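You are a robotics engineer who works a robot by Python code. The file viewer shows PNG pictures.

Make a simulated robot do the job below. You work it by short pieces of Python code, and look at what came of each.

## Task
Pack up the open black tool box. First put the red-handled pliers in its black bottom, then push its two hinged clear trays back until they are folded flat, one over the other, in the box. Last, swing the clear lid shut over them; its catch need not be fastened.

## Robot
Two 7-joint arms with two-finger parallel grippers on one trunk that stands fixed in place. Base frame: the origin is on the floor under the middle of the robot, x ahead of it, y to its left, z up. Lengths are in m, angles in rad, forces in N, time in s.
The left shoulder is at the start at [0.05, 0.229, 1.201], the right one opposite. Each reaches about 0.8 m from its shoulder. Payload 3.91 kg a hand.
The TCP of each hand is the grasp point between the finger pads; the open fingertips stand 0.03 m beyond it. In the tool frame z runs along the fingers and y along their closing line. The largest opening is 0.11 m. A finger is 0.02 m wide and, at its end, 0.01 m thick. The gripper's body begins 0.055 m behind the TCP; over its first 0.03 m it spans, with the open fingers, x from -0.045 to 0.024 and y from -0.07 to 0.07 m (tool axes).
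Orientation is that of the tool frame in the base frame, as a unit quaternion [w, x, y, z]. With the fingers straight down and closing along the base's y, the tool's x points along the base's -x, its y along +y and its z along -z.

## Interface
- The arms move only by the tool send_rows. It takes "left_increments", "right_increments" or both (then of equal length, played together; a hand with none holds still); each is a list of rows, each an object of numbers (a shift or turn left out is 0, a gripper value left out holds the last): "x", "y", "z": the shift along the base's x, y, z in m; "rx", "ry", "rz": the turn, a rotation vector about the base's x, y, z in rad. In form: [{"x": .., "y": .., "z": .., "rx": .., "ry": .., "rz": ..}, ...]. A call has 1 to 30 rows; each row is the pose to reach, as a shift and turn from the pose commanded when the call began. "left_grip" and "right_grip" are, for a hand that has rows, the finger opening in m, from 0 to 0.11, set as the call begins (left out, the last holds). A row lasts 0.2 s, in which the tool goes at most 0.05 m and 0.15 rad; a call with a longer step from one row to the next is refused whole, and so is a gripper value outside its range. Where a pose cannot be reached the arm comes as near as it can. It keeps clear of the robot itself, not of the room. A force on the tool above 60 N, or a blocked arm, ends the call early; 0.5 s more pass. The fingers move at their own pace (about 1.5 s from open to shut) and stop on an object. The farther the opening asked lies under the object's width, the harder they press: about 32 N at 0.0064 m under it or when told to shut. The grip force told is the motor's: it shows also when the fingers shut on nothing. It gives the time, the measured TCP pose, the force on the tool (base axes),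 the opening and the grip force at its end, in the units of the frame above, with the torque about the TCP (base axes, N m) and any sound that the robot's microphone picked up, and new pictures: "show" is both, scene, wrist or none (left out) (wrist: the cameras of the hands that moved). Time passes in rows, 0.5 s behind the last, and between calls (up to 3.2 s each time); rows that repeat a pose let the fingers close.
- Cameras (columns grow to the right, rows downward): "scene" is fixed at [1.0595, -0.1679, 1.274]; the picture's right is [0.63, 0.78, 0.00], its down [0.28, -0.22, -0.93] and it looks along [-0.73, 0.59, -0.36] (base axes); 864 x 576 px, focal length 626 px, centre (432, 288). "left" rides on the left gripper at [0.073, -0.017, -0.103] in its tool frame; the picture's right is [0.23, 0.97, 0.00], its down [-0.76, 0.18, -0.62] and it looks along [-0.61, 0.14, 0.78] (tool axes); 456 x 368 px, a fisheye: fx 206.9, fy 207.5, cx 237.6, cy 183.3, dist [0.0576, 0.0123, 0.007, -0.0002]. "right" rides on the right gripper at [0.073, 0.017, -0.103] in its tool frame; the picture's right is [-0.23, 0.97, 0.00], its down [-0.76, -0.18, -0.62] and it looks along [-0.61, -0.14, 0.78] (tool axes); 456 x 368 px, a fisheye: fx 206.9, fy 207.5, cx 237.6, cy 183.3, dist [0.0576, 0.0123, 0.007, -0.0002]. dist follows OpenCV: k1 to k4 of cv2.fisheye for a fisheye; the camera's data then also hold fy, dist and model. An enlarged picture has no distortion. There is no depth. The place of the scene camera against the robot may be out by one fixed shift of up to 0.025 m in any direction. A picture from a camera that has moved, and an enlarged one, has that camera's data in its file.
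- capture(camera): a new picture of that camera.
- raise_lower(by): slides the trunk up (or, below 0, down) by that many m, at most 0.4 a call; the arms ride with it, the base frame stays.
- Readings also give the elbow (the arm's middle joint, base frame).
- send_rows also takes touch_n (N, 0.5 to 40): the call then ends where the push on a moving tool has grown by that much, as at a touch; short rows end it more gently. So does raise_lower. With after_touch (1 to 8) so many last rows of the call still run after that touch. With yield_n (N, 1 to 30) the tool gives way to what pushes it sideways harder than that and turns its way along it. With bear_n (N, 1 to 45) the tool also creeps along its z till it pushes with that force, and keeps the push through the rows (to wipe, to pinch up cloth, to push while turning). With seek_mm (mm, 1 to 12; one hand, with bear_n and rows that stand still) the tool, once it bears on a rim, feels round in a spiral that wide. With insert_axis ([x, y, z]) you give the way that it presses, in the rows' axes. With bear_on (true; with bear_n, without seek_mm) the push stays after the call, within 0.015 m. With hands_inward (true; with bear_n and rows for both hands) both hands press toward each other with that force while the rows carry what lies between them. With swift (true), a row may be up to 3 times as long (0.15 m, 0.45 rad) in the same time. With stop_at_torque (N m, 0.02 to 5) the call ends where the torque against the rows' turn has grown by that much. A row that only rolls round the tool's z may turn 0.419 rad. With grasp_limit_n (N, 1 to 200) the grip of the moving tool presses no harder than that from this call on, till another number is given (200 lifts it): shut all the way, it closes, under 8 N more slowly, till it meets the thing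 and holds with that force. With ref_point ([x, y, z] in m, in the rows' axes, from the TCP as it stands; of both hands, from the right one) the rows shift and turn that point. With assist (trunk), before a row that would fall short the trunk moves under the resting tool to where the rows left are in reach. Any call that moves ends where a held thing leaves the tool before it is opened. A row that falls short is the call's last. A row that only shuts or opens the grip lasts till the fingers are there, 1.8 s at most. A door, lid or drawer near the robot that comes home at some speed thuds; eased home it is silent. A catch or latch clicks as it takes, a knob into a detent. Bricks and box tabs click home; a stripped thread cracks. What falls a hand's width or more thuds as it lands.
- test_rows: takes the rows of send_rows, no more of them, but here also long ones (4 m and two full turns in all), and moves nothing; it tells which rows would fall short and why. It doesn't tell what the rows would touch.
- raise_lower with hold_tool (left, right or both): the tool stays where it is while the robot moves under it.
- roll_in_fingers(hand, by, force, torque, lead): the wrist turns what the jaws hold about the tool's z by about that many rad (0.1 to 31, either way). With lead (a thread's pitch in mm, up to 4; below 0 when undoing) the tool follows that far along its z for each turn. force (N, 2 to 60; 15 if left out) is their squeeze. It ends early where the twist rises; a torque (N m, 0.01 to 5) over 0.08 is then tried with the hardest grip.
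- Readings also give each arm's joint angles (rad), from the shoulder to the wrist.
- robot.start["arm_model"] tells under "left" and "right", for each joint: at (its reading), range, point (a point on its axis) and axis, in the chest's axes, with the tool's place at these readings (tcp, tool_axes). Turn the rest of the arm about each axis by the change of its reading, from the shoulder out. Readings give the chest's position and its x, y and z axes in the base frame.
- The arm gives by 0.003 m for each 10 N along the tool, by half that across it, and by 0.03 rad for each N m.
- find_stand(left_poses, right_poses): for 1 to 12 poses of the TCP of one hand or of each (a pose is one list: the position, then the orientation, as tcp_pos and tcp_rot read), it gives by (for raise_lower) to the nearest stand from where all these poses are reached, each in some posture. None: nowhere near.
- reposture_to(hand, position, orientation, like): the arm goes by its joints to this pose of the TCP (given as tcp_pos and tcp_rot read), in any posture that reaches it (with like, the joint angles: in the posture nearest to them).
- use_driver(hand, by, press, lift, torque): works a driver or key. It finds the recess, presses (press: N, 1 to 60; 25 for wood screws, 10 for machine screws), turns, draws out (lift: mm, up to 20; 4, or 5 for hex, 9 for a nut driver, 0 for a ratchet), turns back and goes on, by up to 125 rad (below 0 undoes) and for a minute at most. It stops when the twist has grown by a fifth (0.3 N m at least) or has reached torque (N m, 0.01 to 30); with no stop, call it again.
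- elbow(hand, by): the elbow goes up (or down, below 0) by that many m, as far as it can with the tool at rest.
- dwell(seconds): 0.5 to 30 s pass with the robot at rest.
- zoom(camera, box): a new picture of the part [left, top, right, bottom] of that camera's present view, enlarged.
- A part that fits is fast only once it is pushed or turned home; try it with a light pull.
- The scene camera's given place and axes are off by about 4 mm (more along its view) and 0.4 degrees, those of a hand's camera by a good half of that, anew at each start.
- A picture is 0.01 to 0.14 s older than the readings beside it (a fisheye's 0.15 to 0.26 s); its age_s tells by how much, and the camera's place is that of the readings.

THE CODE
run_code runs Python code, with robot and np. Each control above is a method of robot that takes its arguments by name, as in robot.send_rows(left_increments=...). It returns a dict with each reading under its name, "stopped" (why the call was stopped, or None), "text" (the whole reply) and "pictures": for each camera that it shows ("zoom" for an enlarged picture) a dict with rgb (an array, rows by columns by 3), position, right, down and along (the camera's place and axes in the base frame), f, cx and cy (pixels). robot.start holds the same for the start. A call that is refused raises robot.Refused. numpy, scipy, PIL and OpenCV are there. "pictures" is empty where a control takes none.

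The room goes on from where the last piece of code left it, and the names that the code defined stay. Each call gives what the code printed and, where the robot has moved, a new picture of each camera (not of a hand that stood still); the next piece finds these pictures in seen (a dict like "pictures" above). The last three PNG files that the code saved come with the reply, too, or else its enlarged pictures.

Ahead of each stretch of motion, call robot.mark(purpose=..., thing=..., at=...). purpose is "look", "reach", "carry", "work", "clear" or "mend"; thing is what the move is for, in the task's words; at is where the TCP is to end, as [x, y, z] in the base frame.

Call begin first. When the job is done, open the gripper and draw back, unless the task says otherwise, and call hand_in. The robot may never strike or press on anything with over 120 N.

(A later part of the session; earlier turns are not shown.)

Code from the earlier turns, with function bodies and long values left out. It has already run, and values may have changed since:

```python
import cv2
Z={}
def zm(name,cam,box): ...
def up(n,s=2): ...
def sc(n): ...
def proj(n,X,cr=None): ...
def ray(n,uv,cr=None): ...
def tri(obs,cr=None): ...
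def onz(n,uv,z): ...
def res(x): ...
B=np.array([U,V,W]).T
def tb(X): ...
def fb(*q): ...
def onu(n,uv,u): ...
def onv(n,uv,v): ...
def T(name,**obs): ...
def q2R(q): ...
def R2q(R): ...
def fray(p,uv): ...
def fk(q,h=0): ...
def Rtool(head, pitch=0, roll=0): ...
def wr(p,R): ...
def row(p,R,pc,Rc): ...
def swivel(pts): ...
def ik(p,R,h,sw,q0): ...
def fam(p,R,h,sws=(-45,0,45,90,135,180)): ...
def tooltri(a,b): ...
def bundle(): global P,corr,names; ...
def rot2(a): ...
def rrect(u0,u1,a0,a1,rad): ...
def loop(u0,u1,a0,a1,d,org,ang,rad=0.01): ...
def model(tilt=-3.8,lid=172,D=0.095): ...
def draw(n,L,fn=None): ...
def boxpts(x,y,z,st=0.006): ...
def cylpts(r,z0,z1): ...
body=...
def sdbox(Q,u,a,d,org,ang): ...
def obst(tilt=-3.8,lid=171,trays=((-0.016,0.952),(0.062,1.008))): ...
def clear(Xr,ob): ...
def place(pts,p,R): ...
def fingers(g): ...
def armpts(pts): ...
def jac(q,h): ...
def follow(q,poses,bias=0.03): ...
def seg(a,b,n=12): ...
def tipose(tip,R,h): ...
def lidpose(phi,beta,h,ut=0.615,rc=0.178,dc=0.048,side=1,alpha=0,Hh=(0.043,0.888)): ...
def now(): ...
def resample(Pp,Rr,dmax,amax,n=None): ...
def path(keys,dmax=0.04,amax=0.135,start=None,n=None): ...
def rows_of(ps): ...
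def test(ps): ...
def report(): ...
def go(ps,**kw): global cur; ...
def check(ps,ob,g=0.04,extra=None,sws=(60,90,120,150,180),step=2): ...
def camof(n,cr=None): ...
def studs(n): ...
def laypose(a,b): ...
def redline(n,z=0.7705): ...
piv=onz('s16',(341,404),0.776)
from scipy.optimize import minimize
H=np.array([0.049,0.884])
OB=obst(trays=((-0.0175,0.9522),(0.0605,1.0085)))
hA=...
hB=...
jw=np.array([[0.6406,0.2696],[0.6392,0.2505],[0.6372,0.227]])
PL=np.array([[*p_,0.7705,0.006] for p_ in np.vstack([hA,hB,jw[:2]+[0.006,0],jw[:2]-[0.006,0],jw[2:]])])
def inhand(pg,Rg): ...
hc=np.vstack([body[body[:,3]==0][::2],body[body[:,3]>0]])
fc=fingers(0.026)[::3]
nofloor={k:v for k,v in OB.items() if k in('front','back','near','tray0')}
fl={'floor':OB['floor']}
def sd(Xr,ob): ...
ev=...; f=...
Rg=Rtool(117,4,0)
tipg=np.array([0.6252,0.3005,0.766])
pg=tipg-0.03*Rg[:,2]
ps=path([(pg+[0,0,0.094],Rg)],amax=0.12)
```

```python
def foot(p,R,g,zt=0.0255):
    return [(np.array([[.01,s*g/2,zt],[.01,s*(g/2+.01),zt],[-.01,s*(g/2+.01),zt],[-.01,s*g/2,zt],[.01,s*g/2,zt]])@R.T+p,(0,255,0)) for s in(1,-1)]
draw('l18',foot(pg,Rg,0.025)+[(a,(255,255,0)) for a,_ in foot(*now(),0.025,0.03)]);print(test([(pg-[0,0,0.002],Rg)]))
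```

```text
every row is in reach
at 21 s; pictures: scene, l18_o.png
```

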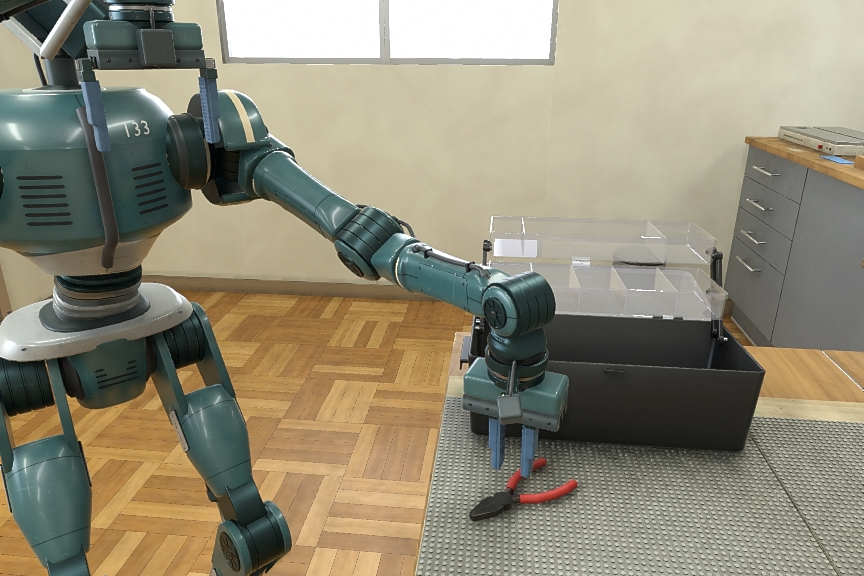

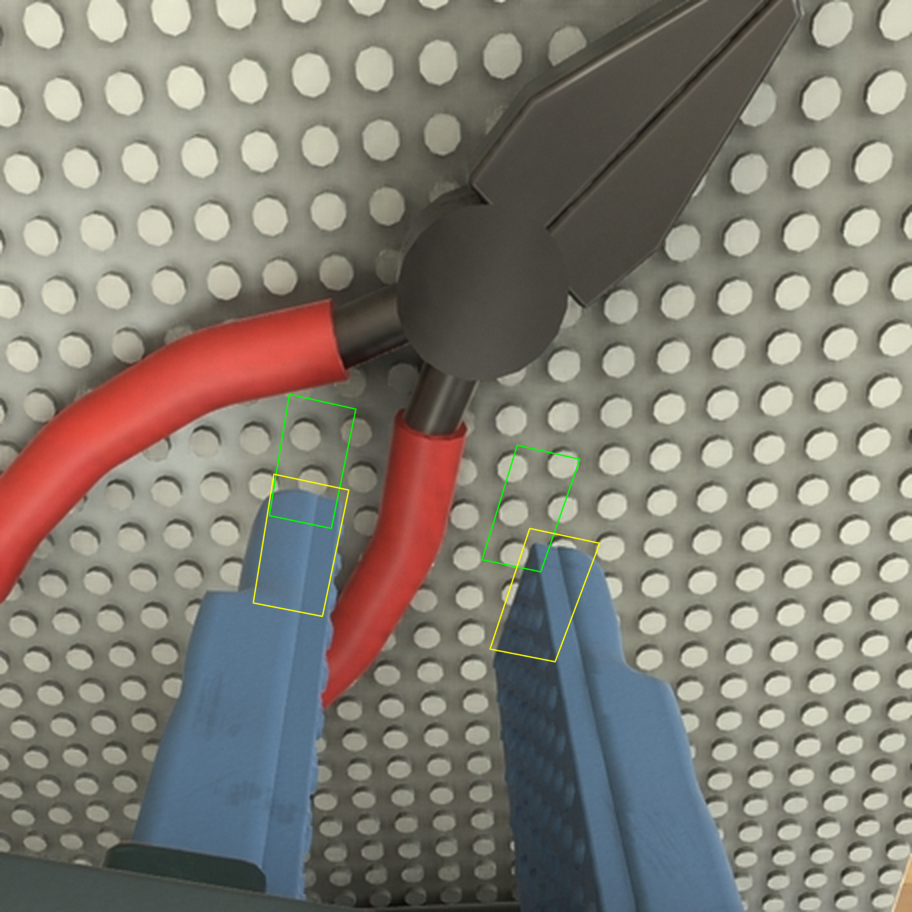

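```python
pg2=pg+0.002*Rg[:,0]+0.0005*Rg[:,1]+[0,0,-0.0005]
go(path([(pg2,Rg)],dmax=0.004),touch_n=3)
pc,Rc=now()
if (pc+0.03*Rc[:,2])[2]<0.768:
    go([(pc,Rc)]*3,left_grip=0.0)
zm('l19','left',[170,60,320,210]);up('l19');zm('s18','scene',[440,420,620,540]);up('s18',1)
```

```text
t 23.7 stopped None tcp [0.6262 0.2965 0.7957] tip(b) [ 0.6532 -0.231   0.7658] F [0.0, -0.9, 1.9] Fb [-0.6364 -0.6364  1.9   ] T [-0.06, 0.06, 0.0] gap 0.025 0.4 q [1.127, 0.232, -0.555, 0.525, 0.531, -1.602, 2.098] swivel 145 h -0.083
["left joints allow a turn about the tool's z of: [5.061, -0.873]"]
t 24.9 stopped None tcp [0.6264 0.2969 0.7956] tip(b) [ 0.6536 -0.231   0.7657] F [-0.6, -0.5, 2.3] Fb [-0.7778  0.0707  2.3   ] T [-0.05, 0.05, -0.01] gap 0.01 31.9 q [1.129, 0.232, -0.553, 0.52, 0.531, -1.6, 2.094] swivel 145 h -0.083
["left joints allow a turn about the tool's z of: [5.061, -0.873]"]
at 25 s; pictures: scene, left, l19.png, s18.png
```

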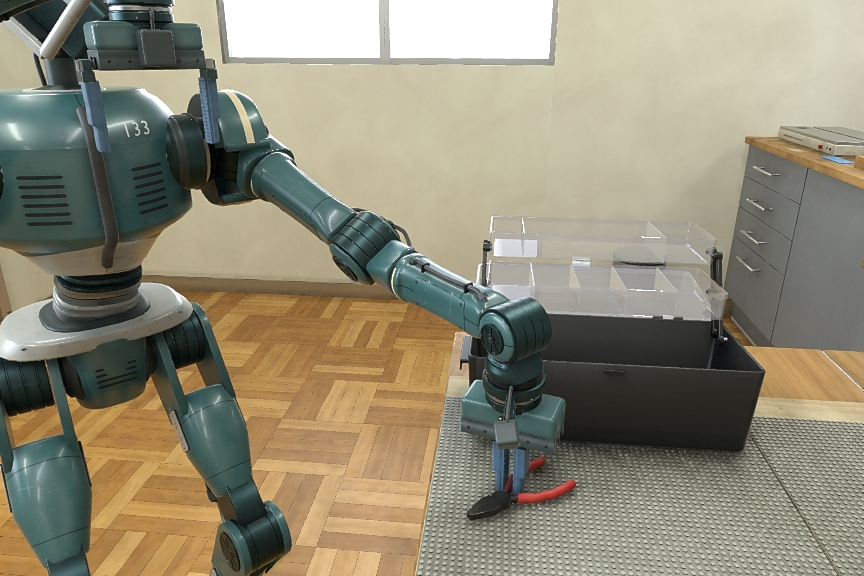

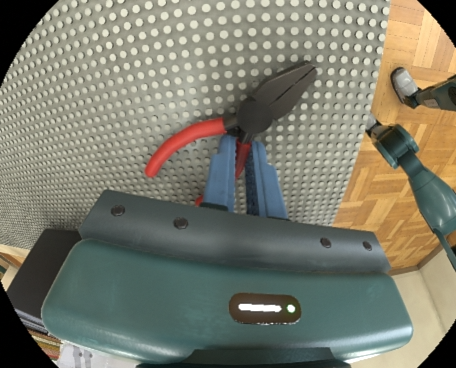

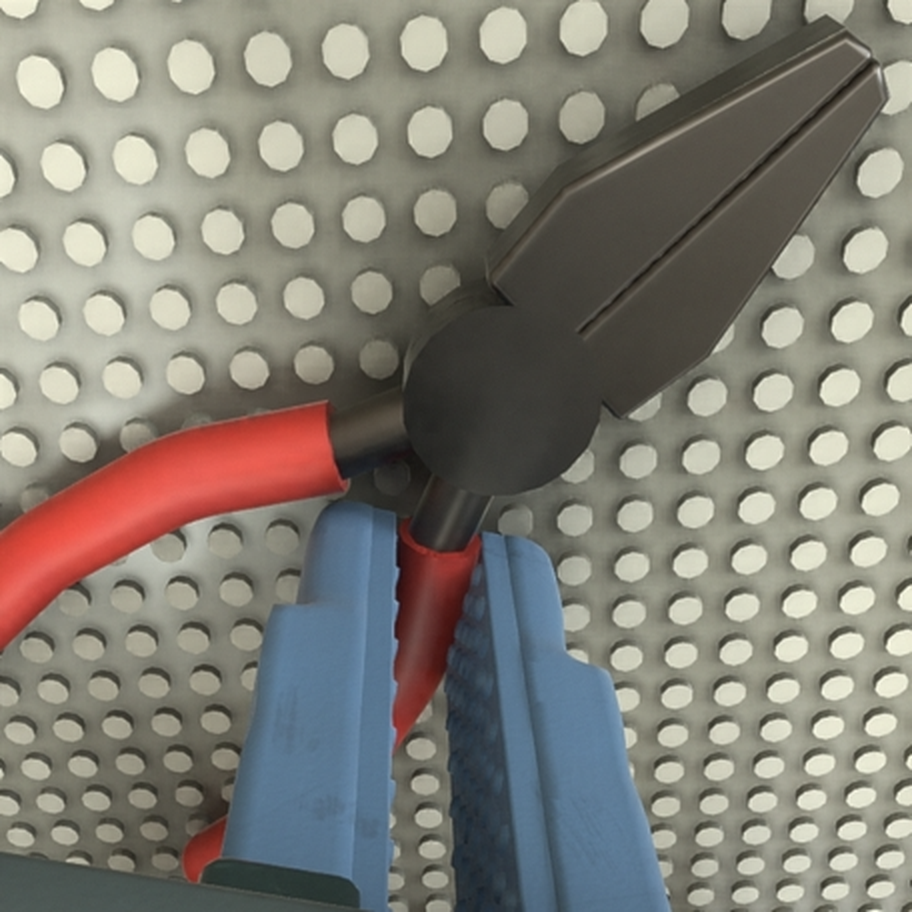

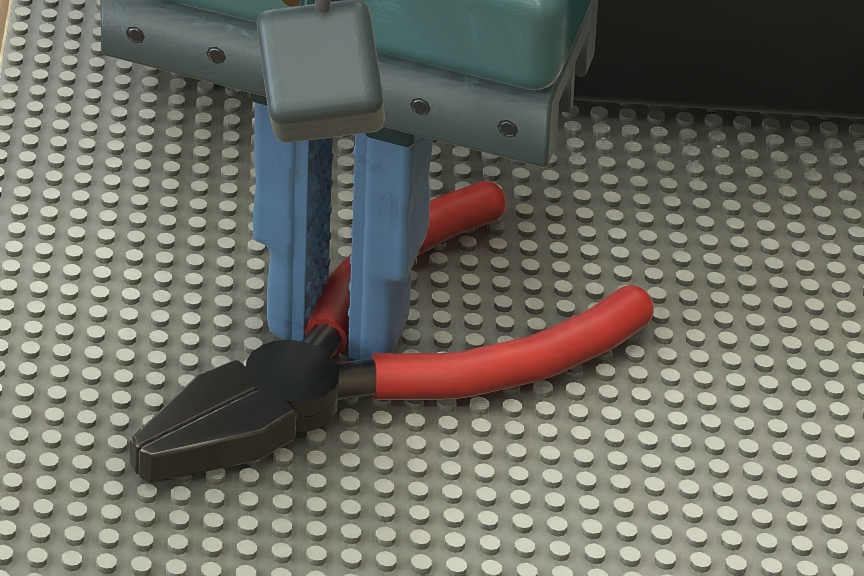

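```python
pG,RG=now()
def redmask(n):
    im=Z[n]['rgb'].astype(int);return (im[...,0]-im[...,1]>45)&(im[...,0]>im[...,2]+45)&(abs(im[...,1]-im[...,2])<22)
def iou(a,b): a,b=redmask(a),redmask(b);return (a&b).sum()/(a|b).sum()
robot.mark(purpose='carry',thing='red-handled pliers',at=[float(v) for v in fb(0.70,-0.065,0.81)])
cur=robot.raise_lower(by=0.025);report()
zm('l20','left',[170,60,320,210]);up('l20');print(iou('l19','l20'))
if iou('l19','l20')>0.75:
    cur=robot.raise_lower(by=0.07);report()
    zm('l21','left',[170,60,320,210]);up('l21');print(iou('l20','l21'))
zm('s19','scene',[420,360,660,520]);up('s19',1)
```

```text
t 25.9 stopped None tcp [0.6255 0.2968 0.8191] tip(b) [ 0.6528 -0.2304  0.7892] F [0.4, -0.3, -1.7] Fb [ 0.0707 -0.495  -1.7   ] T [-0.01, 0.04, -0.01] gap 0.01 32.3 q [1.127, 0.232, -0.553, 0.524, 0.529, -1.602, 2.094] swivel 145 h -0.06
[]
0.9815985656317826
t 27.3 stopped None tcp [0.6262 0.298  0.8881] tip(b) [ 0.6542 -0.23    0.8582] F [-0.2, 0.2, -2.0] Fb [-0.      0.2828 -2.    ] T [-0.01, 0.04, 0.05] gap 0.01 32.0 q [1.127, 0.234, -0.564, 0.522, 0.539, -1.599, 2.096] swivel 144 h 0.01
[]
0.9687151875232083
at 27 s; pictures: scene, right, left, l20.png, l21.png, s19.png
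```

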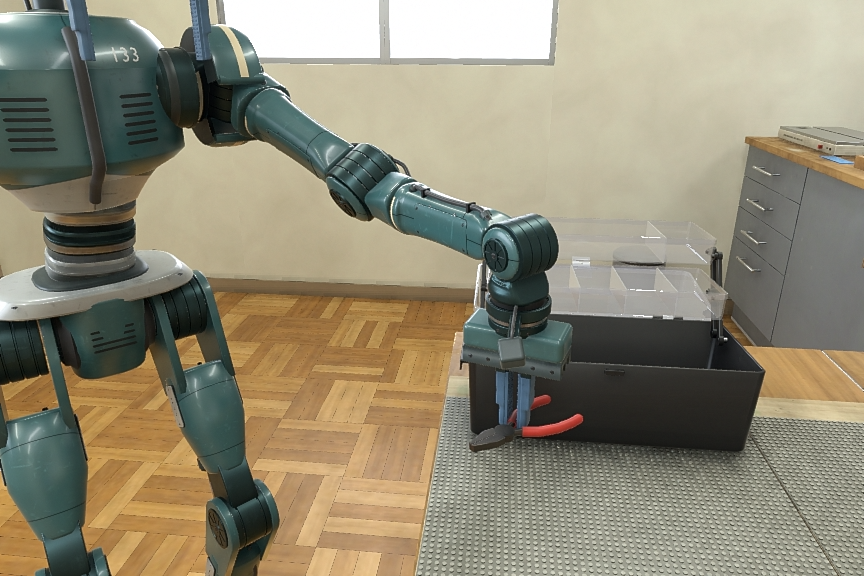

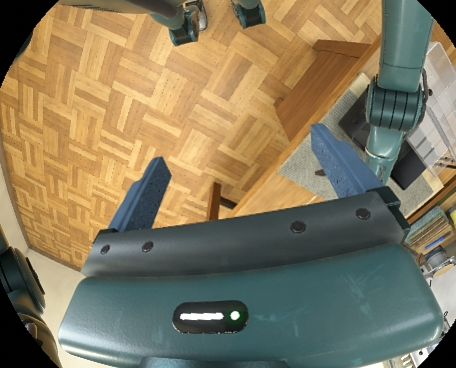

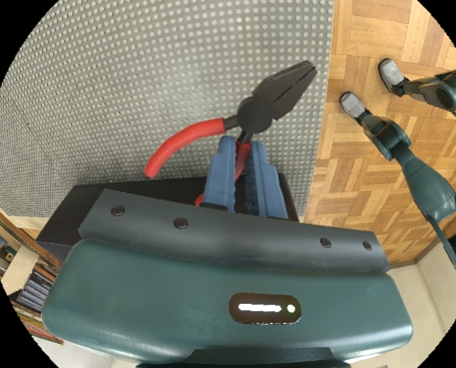

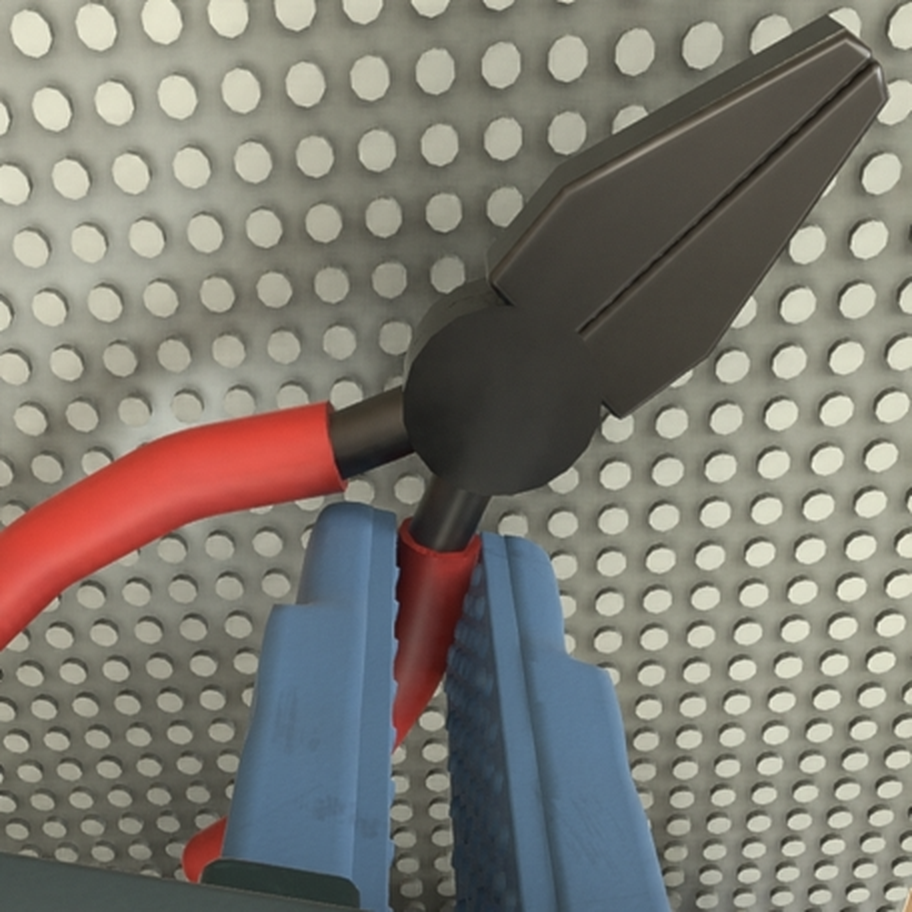

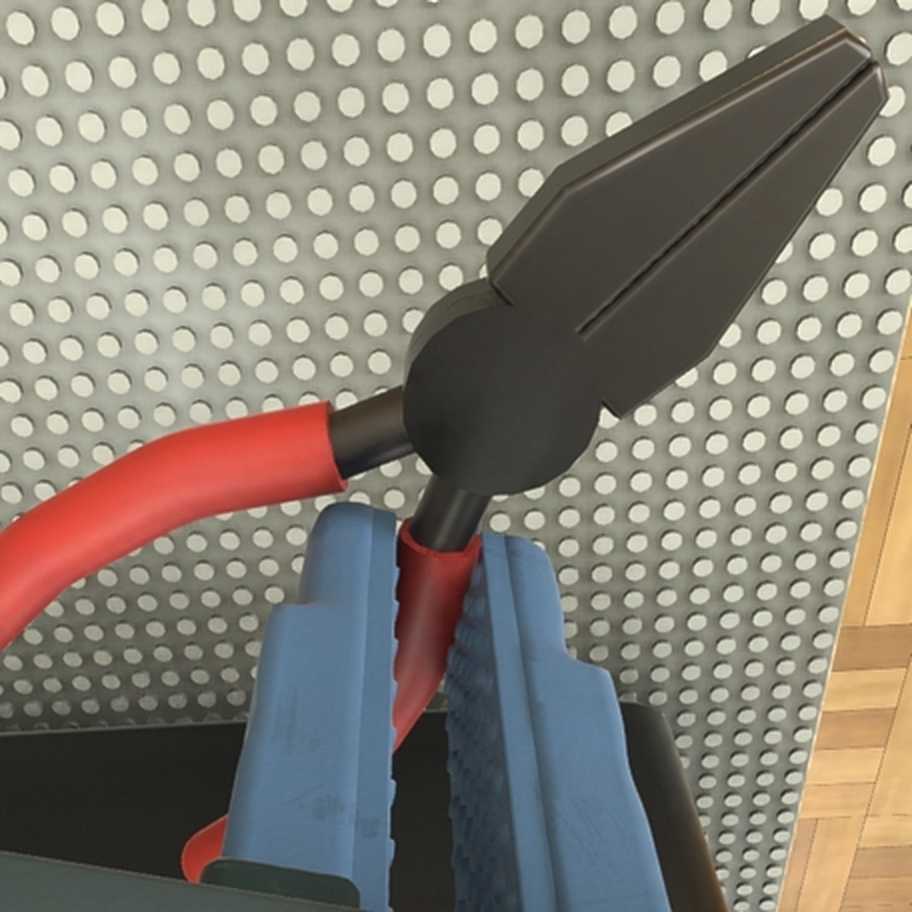

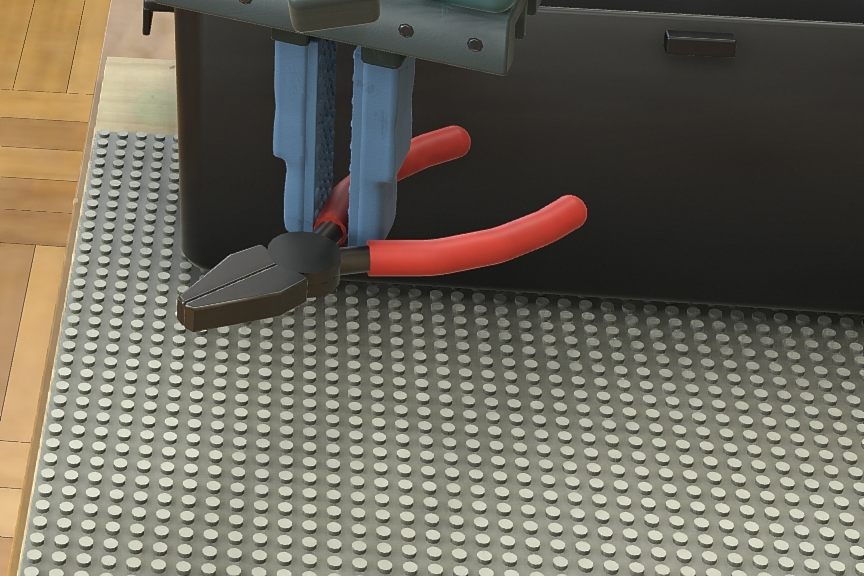

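```python
PL[:,:2]+=[-0.0016,-0.001];ih=inhand(pG,RG)
def mk(x): return tipose(fb(0.69,x[0]/1000,x[1]/1000),Rtool(*x[2:]),0)[:2]
best=min((minimize(f,x0,method='Nelder-Mead',options=dict(maxfev=600,initial_simplex=np.vstack([x0,x0+np.diag([5,5,8,4,4])]))) for x0 in(np.array([-62,782,115,8,5.]),np.array([-55,785,125,10,5.]))),key=lambda r:r.fun)
print(np.round(best.x,1),np.round(ev(best.x),4))
def tp(u,v,z,*a): return tipose(fb(u,v,z),Rtool(*a),0)[:2]
K=[tp(0.665,-0.205,0.925,112,4,0),tp(0.685,-0.115,0.945,98,5,0),tp(0.69,-0.074,0.915,95,5,1),tp(0.69,-0.070,0.88,97,5,1),tp(0.69,-0.067,0.845,110,7,3),tp(0.69,-0.063,0.81,115,7,4),tp(0.69,-0.062,0.779,116,7,4)]
ps=path(K,dmax=0.015,amax=0.07);print(len(ps),test(ps));check(ps,OB,g=0.012,extra=ih,step=1,sws=(110,135,160))
```

```text
[-56.1 782.5 122.2  10.8  10.1] [0.0132 0.0132 0.     0.0039 0.0052]
27 every row is in reach
0 [ 0.655 -0.229  0.863] 0.599 ('front', 0.0769) [0.1415, 0.1425, 0.1532] ('front', 0.0384)
1 [ 0.656 -0.228  0.873] 0.597 ('front', 0.0757) [0.1394, 0.1397, 0.1522] ('front', 0.0376)
2 [ 0.658 -0.224  0.887] 0.593 ('front', 0.0731) [0.1367, 0.1358, 0.1492] ('front', 0.0356)
3 [ 0.66  -0.22   0.902] 0.589 ('front', 0.0694) [0.1345, 0.1319, 0.1461] ('front', 0.0335)
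4 [ 0.662 -0.213  0.915] 0.585 ('front', 0.0659) [0.1321, 0.1277, 0.1422] ('front', 0.0346)
5 [ 0.665 -0.204  0.926] 0.58 ('front', 0.0612) [0.1278, 0.1211, 0.1358] ('front', 0.0366)
6 [ 0.669 -0.191  0.932] 0.574 ('front', 0.0542) [0.1212, 0.1119, 0.1267] ('front', 0.0375)
7 [ 0.673 -0.177  0.936] 0.567 ('front', 0.0487) [0.1149, 0.1032, 0.1176] ('front', 0.0403)
8 [ 0.676 -0.163  0.94 ] 0.561 ('front', 0.0464) [0.1098, 0.0951, 0.109] ('front', 0.0437)
9 [ 0.679 -0.148  0.942] 0.555 ('front', 0.0472) [0.1061, 0.0883, 0.1012] ('front', 0.0461)
10 [ 0.682 -0.133  0.944] 0.549 ('front', 0.048) [0.1038, 0.0828, 0.0941] ('front', 0.0477)
11 [ 0.684 -0.119  0.945] 0.544 ('front', 0.0489) [0.1026, 0.0786, 0.0878] ('front', 0.0481)
12 [ 0.687 -0.104  0.942] 0.54 ('front', 0.0475) [0.1009, 0.0751, 0.0822] ('front', 0.0453)
13 [ 0.688 -0.091  0.935] 0.537 ('front', 0.0452) [0.0974, 0.072, 0.0777] ('tray0', 0.0345)
14 [ 0.69  -0.08   0.925] 0.536 ('tray0', 0.0426) [0.0931, 0.0691, 0.0746] ('tray0', 0.0232)
15 [ 0.69  -0.073  0.912] 0.536 ('tray0', 0.0353) [0.0864, 0.0653, 0.0705] ('tray0', 0.016)
16 [ 0.69  -0.071  0.897] 0.538 ('tray0', 0.0331) [0.0764, 0.0579, 0.065] ('tray0', 0.0157)
17 [ 0.69  -0.07   0.882] 0.54 ('tray0', 0.0185) [0.067, 0.0512, 0.0604] ('front', 0.0161)
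18 [ 0.69  -0.069  0.868] 0.545 ('tray0', 0.009) [0.0594, 0.0465, 0.0581] ('front', 0.0144)
19 [ 0.69  -0.068  0.86 ] 0.55 ('tray0', 0.0107) [0.0557, 0.0452, 0.058] ('front', 0.0118)
20 [ 0.69  -0.068  0.852] 0.556 ('tray0', 0.0131) [0.0526, 0.0443, 0.058] ('front', 0.0094)
21 [ 0.69  -0.066  0.839] 0.563 ('tray0', 0.0118) [0.0474, 0.0419, 0.0567] ('front', 0.0082)
22 [ 0.69  -0.064  0.824] 0.569 ('tray0', 0.0091) [0.041, 0.0385, 0.0515] ('front', 0.0092)
23 [ 0.69  -0.063  0.809] 0.575 ('tray0', 0.0083) [0.0356, 0.036, 0.0422] ('front', 0.0104)
24 [ 0.69  -0.062  0.794] 0.58 ('tray0', 0.0097) [0.0318, 0.0352, 0.0333] ('front', 0.0116)
25 [ 0.69  -0.062  0.784] 0.583 ('floor', 0.0076) [0.0304, 0.0309, 0.0274] ('floor', 0.0039)
26 [ 0.69  -0.062  0.779] 0.585 ('floor', 0.0026) [0.0301, 0.0277, 0.0246] ('floor', -0.0011)
at 27 s; pictures: scene
```

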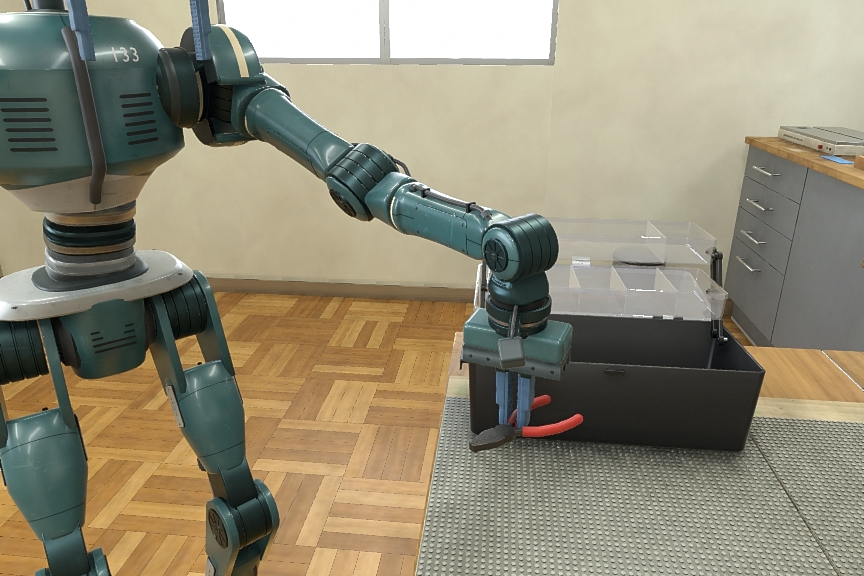

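```python
K=[tp(0.665,-0.205,0.925,112,4,0),tp(0.685,-0.12,0.942,98,6,0),tp(0.69,-0.076,0.915,95,8,2),tp(0.69,-0.069,0.885,95,10,3)]
ps=path(K,dmax=0.02,amax=0.08);print(len(ps),test(ps));check(ps,OB,g=0.012,extra=ih,step=2,sws=(110,135,160))
go(ps)
zm('l22','left',[90,20,400,330]);up('l22');zm('s20','scene',[440,250,680,410]);up('s20',1)
draw('l22',[(np.array([fb(u_,*(H+rot2(-3.8)@[a_,-0.001])) for u_ in(0.6,0.8)]),(255,0,0)) for a_ in(-0.185,-0.181)]+[(np.array([fb(u_,-0.019,0.912) for u_ in(0.611,0.8)]),(0,0,255))]+[(np.array([fb(0.593,*(H+rot2(-3.8)@[a_,-0.001])) for a_ in(-0.18,-0.05)]),(255,0,0))])
```

```text
15 every row is in reach
0 [ 0.655 -0.229  0.864] 0.599 ('front', 0.0767) [0.1412, 0.1421, 0.153] ('front', 0.0383)
2 [ 0.659 -0.222  0.895] 0.591 ('front', 0.0713) [0.1356, 0.1338, 0.1477] ('front', 0.0342)
4 [ 0.666 -0.203  0.926] 0.58 ('front', 0.0608) [0.1275, 0.1206, 0.1353] ('front', 0.0365)
6 [ 0.675 -0.168  0.937] 0.563 ('front', 0.0454) [0.1111, 0.0978, 0.1123] ('front', 0.0411)
8 [ 0.683 -0.131  0.942] 0.549 ('front', 0.0454) [0.1025, 0.0819, 0.0937] ('front', 0.0451)
10 [ 0.688 -0.095  0.933] 0.539 ('front', 0.0412) [0.0963, 0.0722, 0.0807] ('front', 0.0336)
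12 [ 0.69  -0.072  0.904] 0.539 ('tray0', 0.0346) [0.0826, 0.0652, 0.0749] ('tray0', 0.0147)
14 [ 0.69  -0.069  0.885] 0.542 ('tray0', 0.0263) [0.0718, 0.0587, 0.0716] ('front', 0.0189)
t 30.8 stopped None tcp [0.5386 0.4335 0.9149] tip(b) [ 0.6896 -0.0694  0.8854] F [1.5, 0.5, -2.1] Fb [ 1.4142 -0.7071 -2.1   ] T [-0.01, 0.04, 0.01] gap 0.01 32.1 q [0.866, 0.66, -0.529, 1.107, 0.663, -1.826, 1.707] swivel 132 h 0.01
["left joints allow a turn about the tool's z of: [4.887, -1.92]"]
at 31 s; pictures: scene, left, l22.png, s20.png, l22_o.png
```

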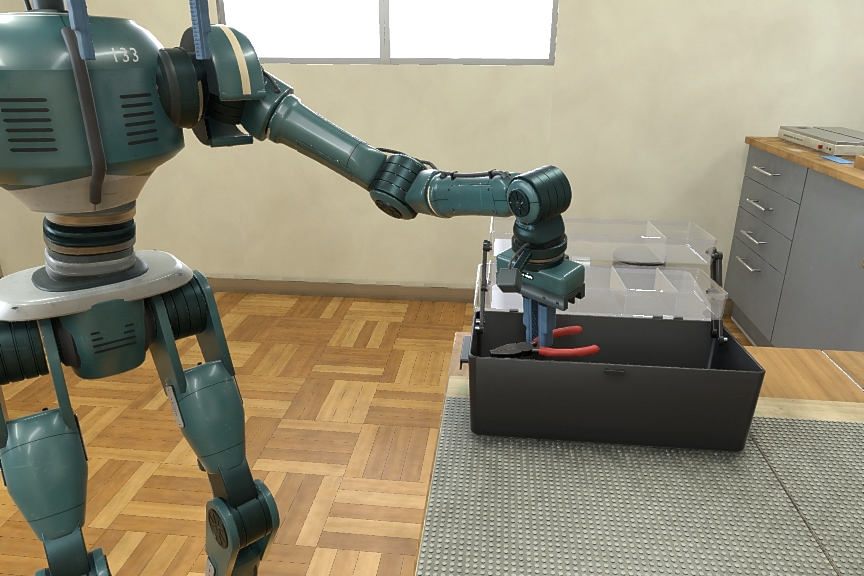

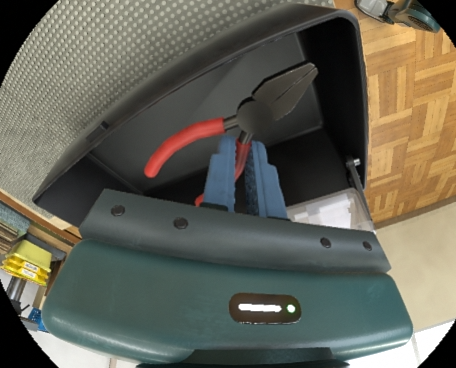

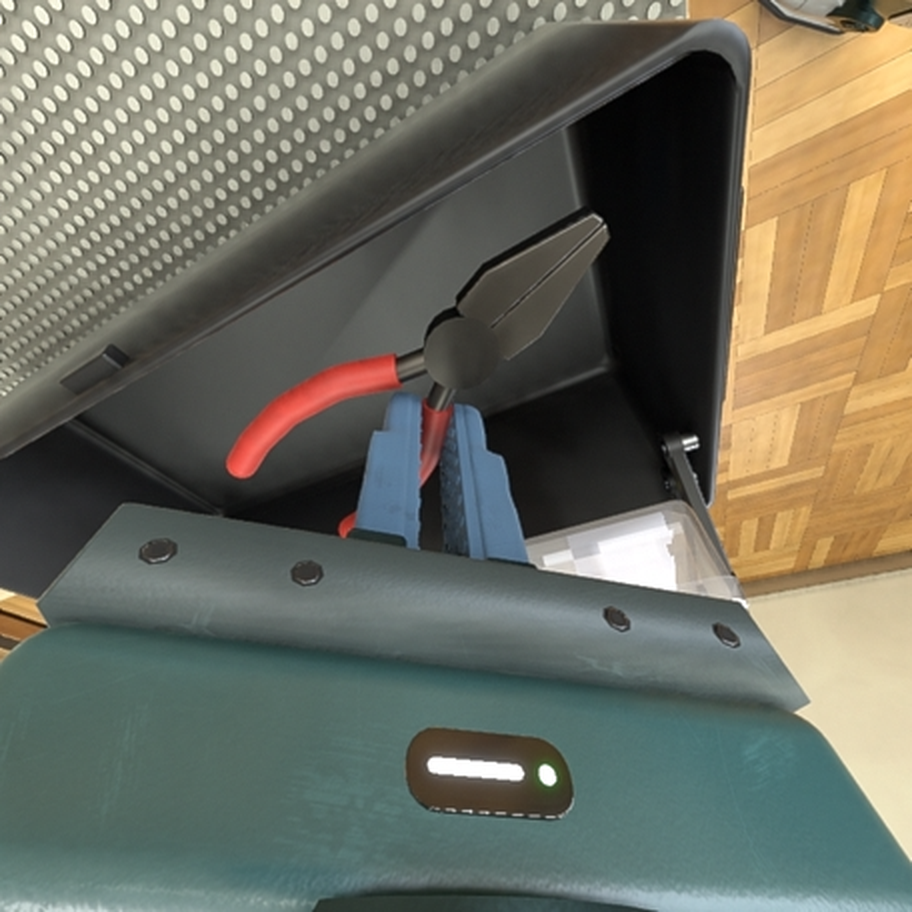

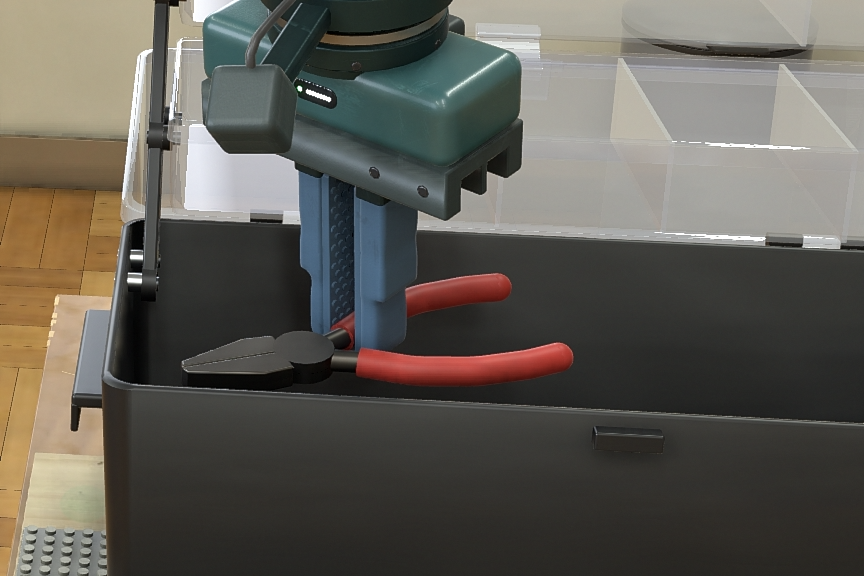

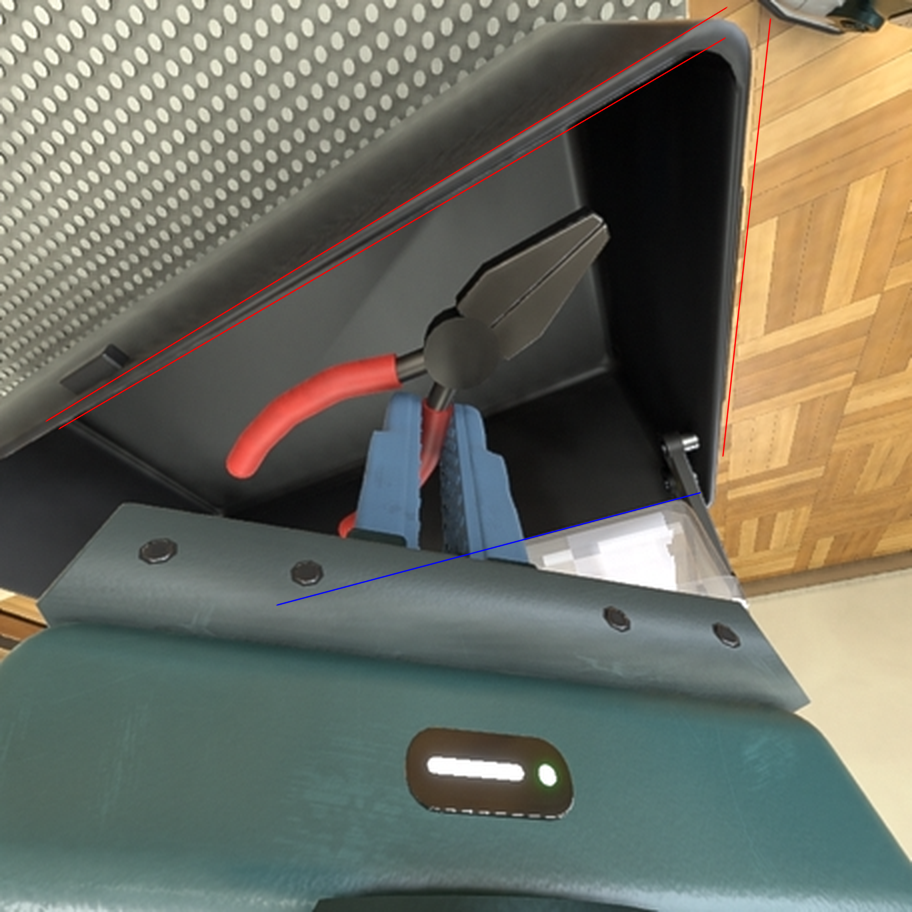

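```python
K=[tp(0.69,-0.063,0.855,108,13,5),tp(0.69,-0.060,0.82,117,11.5,6),tp(0.69,-0.060,0.795,119,9.5,6),tp(0.69,-0.060,0.775,119,8.5,6)]
ps=path(K,dmax=0.007,amax=0.05);print(len(ps),test(ps));check(ps,OB,g=0.012,extra=ih,step=1,sws=(110,135,160))
for p,R in ps[::2]: print([clear(place(body,p,R),{k:OB[k]})[1] for k in('front','tray0','near')])
```

```text
19 every row is in reach
0 [ 0.69  -0.069  0.884] 0.542 ('tray0', 0.0256) [0.0712, 0.0584, 0.0716] ('front', 0.0181)
1 [ 0.69  -0.068  0.881] 0.544 ('tray0', 0.0238) [0.0699, 0.0581, 0.0717] ('front', 0.0173)
2 [ 0.69  -0.067  0.875] 0.548 ('tray0', 0.0212) [0.0679, 0.0576, 0.072] ('front', 0.0163)
3 [ 0.69  -0.066  0.869] 0.553 ('tray0', 0.0194) [0.0658, 0.0572, 0.0721] ('front', 0.0154)
4 [ 0.69  -0.064  0.863] 0.557 ('tray0', 0.0191) [0.0637, 0.0567, 0.0721] ('front', 0.0146)
5 [ 0.69  -0.063  0.856] 0.562 ('tray0', 0.0201) [0.0616, 0.0561, 0.0717] ('front', 0.0138)
6 [ 0.69  -0.062  0.85 ] 0.566 ('tray0', 0.0193) [0.0596, 0.0554, 0.0703] ('front', 0.0131)
7 [ 0.69  -0.061  0.843] 0.57 ('tray0', 0.0181) [0.0575, 0.0543, 0.0668] ('front', 0.0125)
8 [ 0.69  -0.061  0.836] 0.574 ('front', 0.0161) [0.0552, 0.053, 0.0631] ('front', 0.012)
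9 [ 0.69  -0.06   0.829] 0.577 ('front', 0.0134) [0.0528, 0.0515, 0.0594] ('front', 0.0116)
10 [ 0.69  -0.06   0.823] 0.58 ('tray0', 0.0136) [0.0503, 0.0498, 0.0555] ('front', 0.0113)
11 [ 0.69  -0.06   0.816] 0.583 ('tray0', 0.0121) [0.0478, 0.048, 0.0516] ('front', 0.011)
12 [ 0.69  -0.06   0.809] 0.585 ('tray0', 0.0121) [0.0453, 0.0464, 0.0475] ('front', 0.0109)
13 [ 0.69  -0.06   0.802] 0.587 ('tray0', 0.0124) [0.0432, 0.0451, 0.0434] ('front', 0.0109)
14 [ 0.69  -0.06   0.795] 0.589 ('tray0', 0.0129) [0.0414, 0.0426, 0.0393] ('front', 0.0111)
15 [ 0.69  -0.06   0.789] 0.591 ('floor', 0.0114) [0.0401, 0.0384, 0.0354] ('floor', 0.0066)
16 [ 0.69  -0.06   0.782] 0.593 ('floor', 0.0047) [0.0393, 0.0343, 0.0318] ('floor', 0.0002)
17 [ 0.69  -0.06   0.777] 0.595 ('floor', 0.0002) [0.0372, 0.0316, 0.0294] ('floor', -0.004)
18 [ 0.69  -0.06   0.775] 0.595 ('floor', -0.002) [0.0356, 0.0302, 0.0282] ('floor', -0.0062)
[0.0652, 0.0256, 0.0793]
[0.055, 0.0212, 0.0709]
[0.0409, 0.0191, 0.0593]
[0.027, 0.0193, 0.0487]
[0.0161, 0.0166, 0.0406]
[0.0136, 0.0136, 0.0353]
[0.0138, 0.0121, 0.0337]
[0.0134, 0.0129, 0.0344]
[0.0124, 0.0139, 0.0347]
[0.011, 0.0145, 0.0348]
at 31 s; pictures: scene
```

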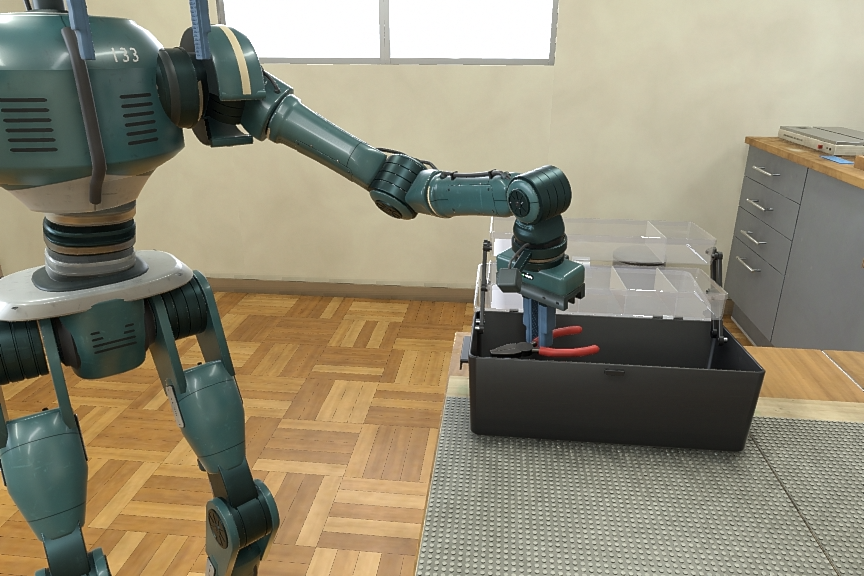

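```python
psDown=ps
go(ps,touch_n=3)
zm('l23','left',[130,30,360,260]);up('l23');zm('s21','scene',[440,250,680,410]);up('s21',1)
```

```text
t 36.3 stopped stopped in row 19 (left hand): the force on the tool changed by as much as was asked; the commanded pose now lies on the row's line, as far along as the tool got tcp [0.5359 0.4442 0.8088] tip(b) [ 0.6912 -0.0596  0.7793] F [0.1, 0.1, -2.0] Fb [ 0.1414  0.     -2.    ] T [-0.02, 0.04, 0.02] gap 0.01 31.8 q [0.901, 0.49, -0.478, 0.59, 0.574, -1.58, 1.923] swivel 138 h 0.01
["left joints allow a turn about the tool's z of: [5.061, -1.222]", "stopped in row 19 (left hand): the force on the tool changed by as much as was asked; the commanded pose now lies on the row's line, as far along as the tool got"]
at 36 s; pictures: scene, left, l23.png, s21.png
```

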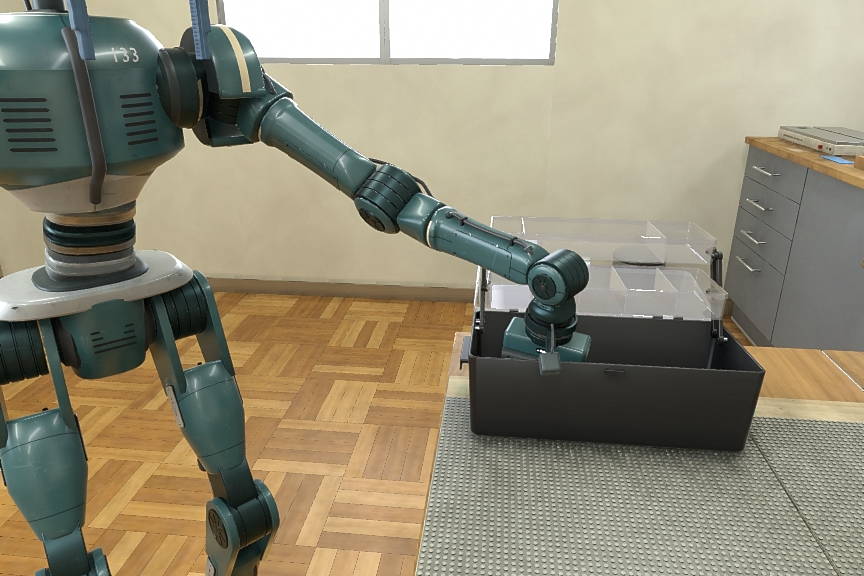

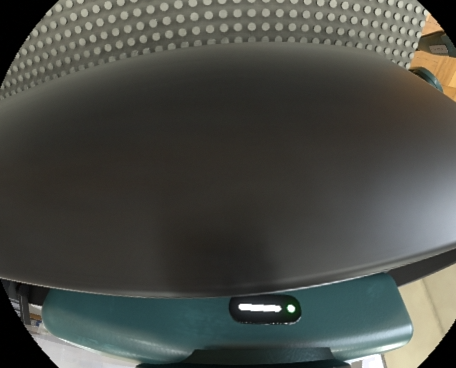

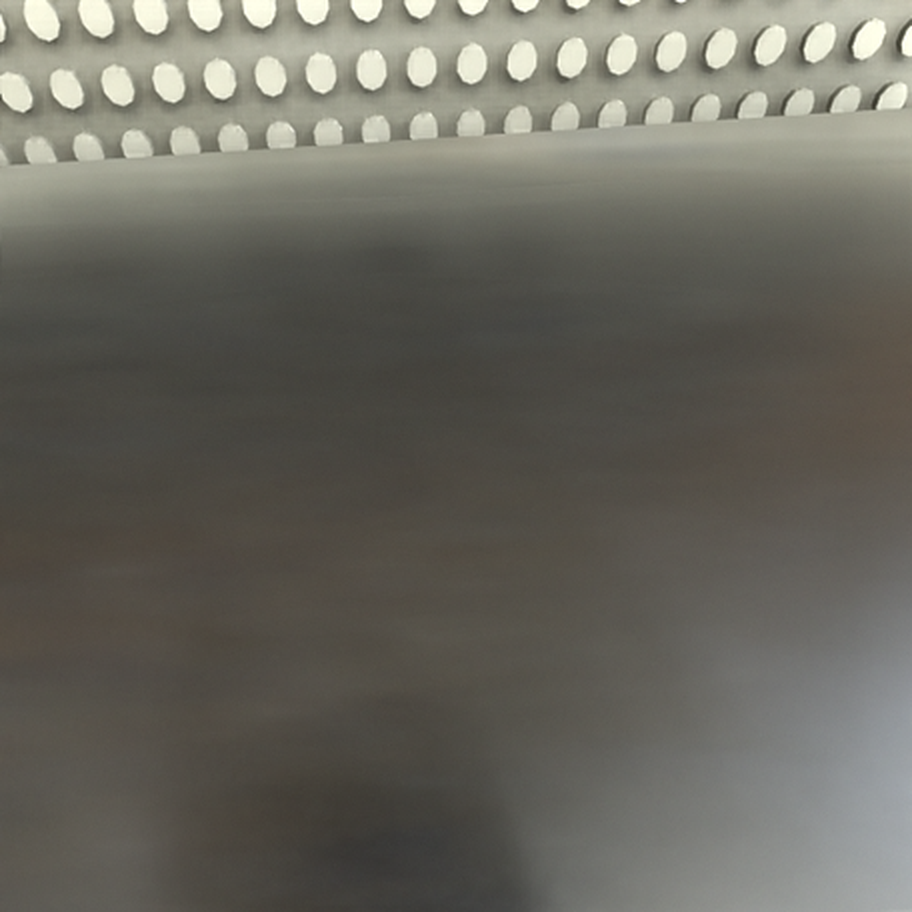

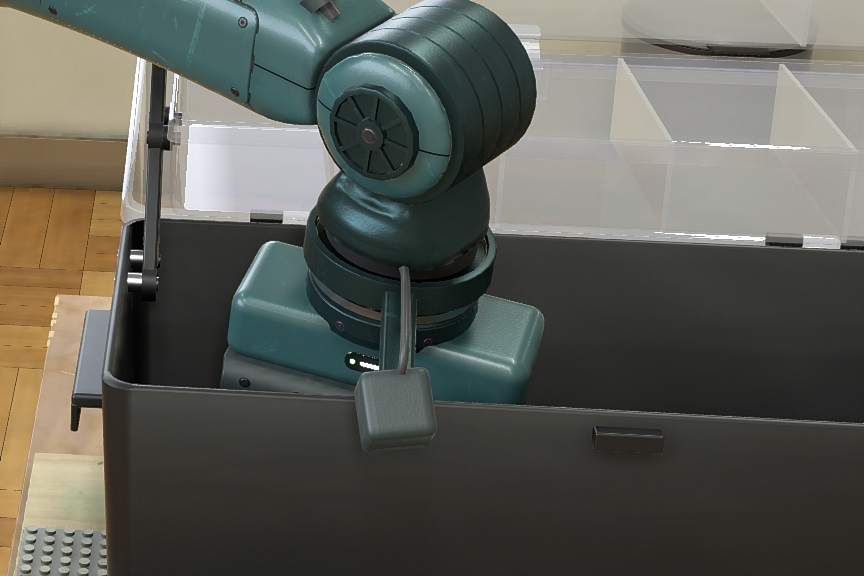

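```python
pc,Rc=now()
K=[tp(0.691,-0.061,0.80,119,9.5,6),tp(0.691,-0.062,0.825,119,10.5,6),tp(0.691,-0.064,0.87,116,11,5),tp(0.692,-0.064,0.93,105,13,3)]
ps=path(K,dmax=0.018,amax=0.08);print(len(ps),test(ps));check(ps,OB,g=0.022,step=1,sws=(110,135,160))
assert min(clear(place(body,p,R),OB)[1] for p,R in ps)>0.009
robot.mark(purpose='clear',thing='red-handled pliers',at=[float(v) for v in ps[-1][0]])
go([(pc,Rc)]*5+ps,left_grip=0.022)
```

```text
11 every row is in reach
0 [ 0.691 -0.06   0.785] 0.593 ('floor', 0.0071) [0.0405, 0.0369, 0.0342] 
1 [ 0.691 -0.061  0.796] 0.59 ('front', 0.0131) [0.0422, 0.0437, 0.0404] 
2 [ 0.691 -0.062  0.813] 0.585 ('tray0', 0.0119) [0.0469, 0.047, 0.0505] 
3 [ 0.691 -0.062  0.83 ] 0.58 ('tray0', 0.0143) [0.0527, 0.0503, 0.0603] 
4 [ 0.691 -0.063  0.846] 0.575 ('tray0', 0.0166) [0.0588, 0.0536, 0.0662] 
5 [ 0.691 -0.064  0.863] 0.569 ('tray0', 0.0199) [0.0655, 0.0572, 0.069] 
6 [ 0.691 -0.064  0.88 ] 0.562 ('tray0', 0.0308) [0.073, 0.0614, 0.0724] 
7 [ 0.691 -0.064  0.896] 0.555 ('tray0', 0.0291) [0.0806, 0.0642, 0.0754] 
8 [ 0.692 -0.064  0.913] 0.548 ('tray0', 0.0263) [0.0867, 0.0669, 0.0768] 
9 [ 0.692 -0.064  0.924] 0.543 ('tray0', 0.0264) [0.0909, 0.0689, 0.0779] 
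10 [ 0.692 -0.064  0.93 ] 0.54 ('tray0', 0.0265) [0.093, 0.07, 0.0785] 
t 40.1 stopped None tcp [0.5378 0.437  0.9578] tip(b) [ 0.6914 -0.0647  0.9286] F [0.7, 0.4, -0.5] Fb [ 0.7778 -0.2121 -0.5   ] T [-0.02, 0.0, 0.02] gap 0.022 0.1 q [0.93, 0.635, -0.482, 1.112, 0.579, -1.963, 1.838] swivel 136 h 0.011
["left joints allow a turn about the tool's z of: [5.061, -1.222]"]
at 40 s; pictures: scene, left
```

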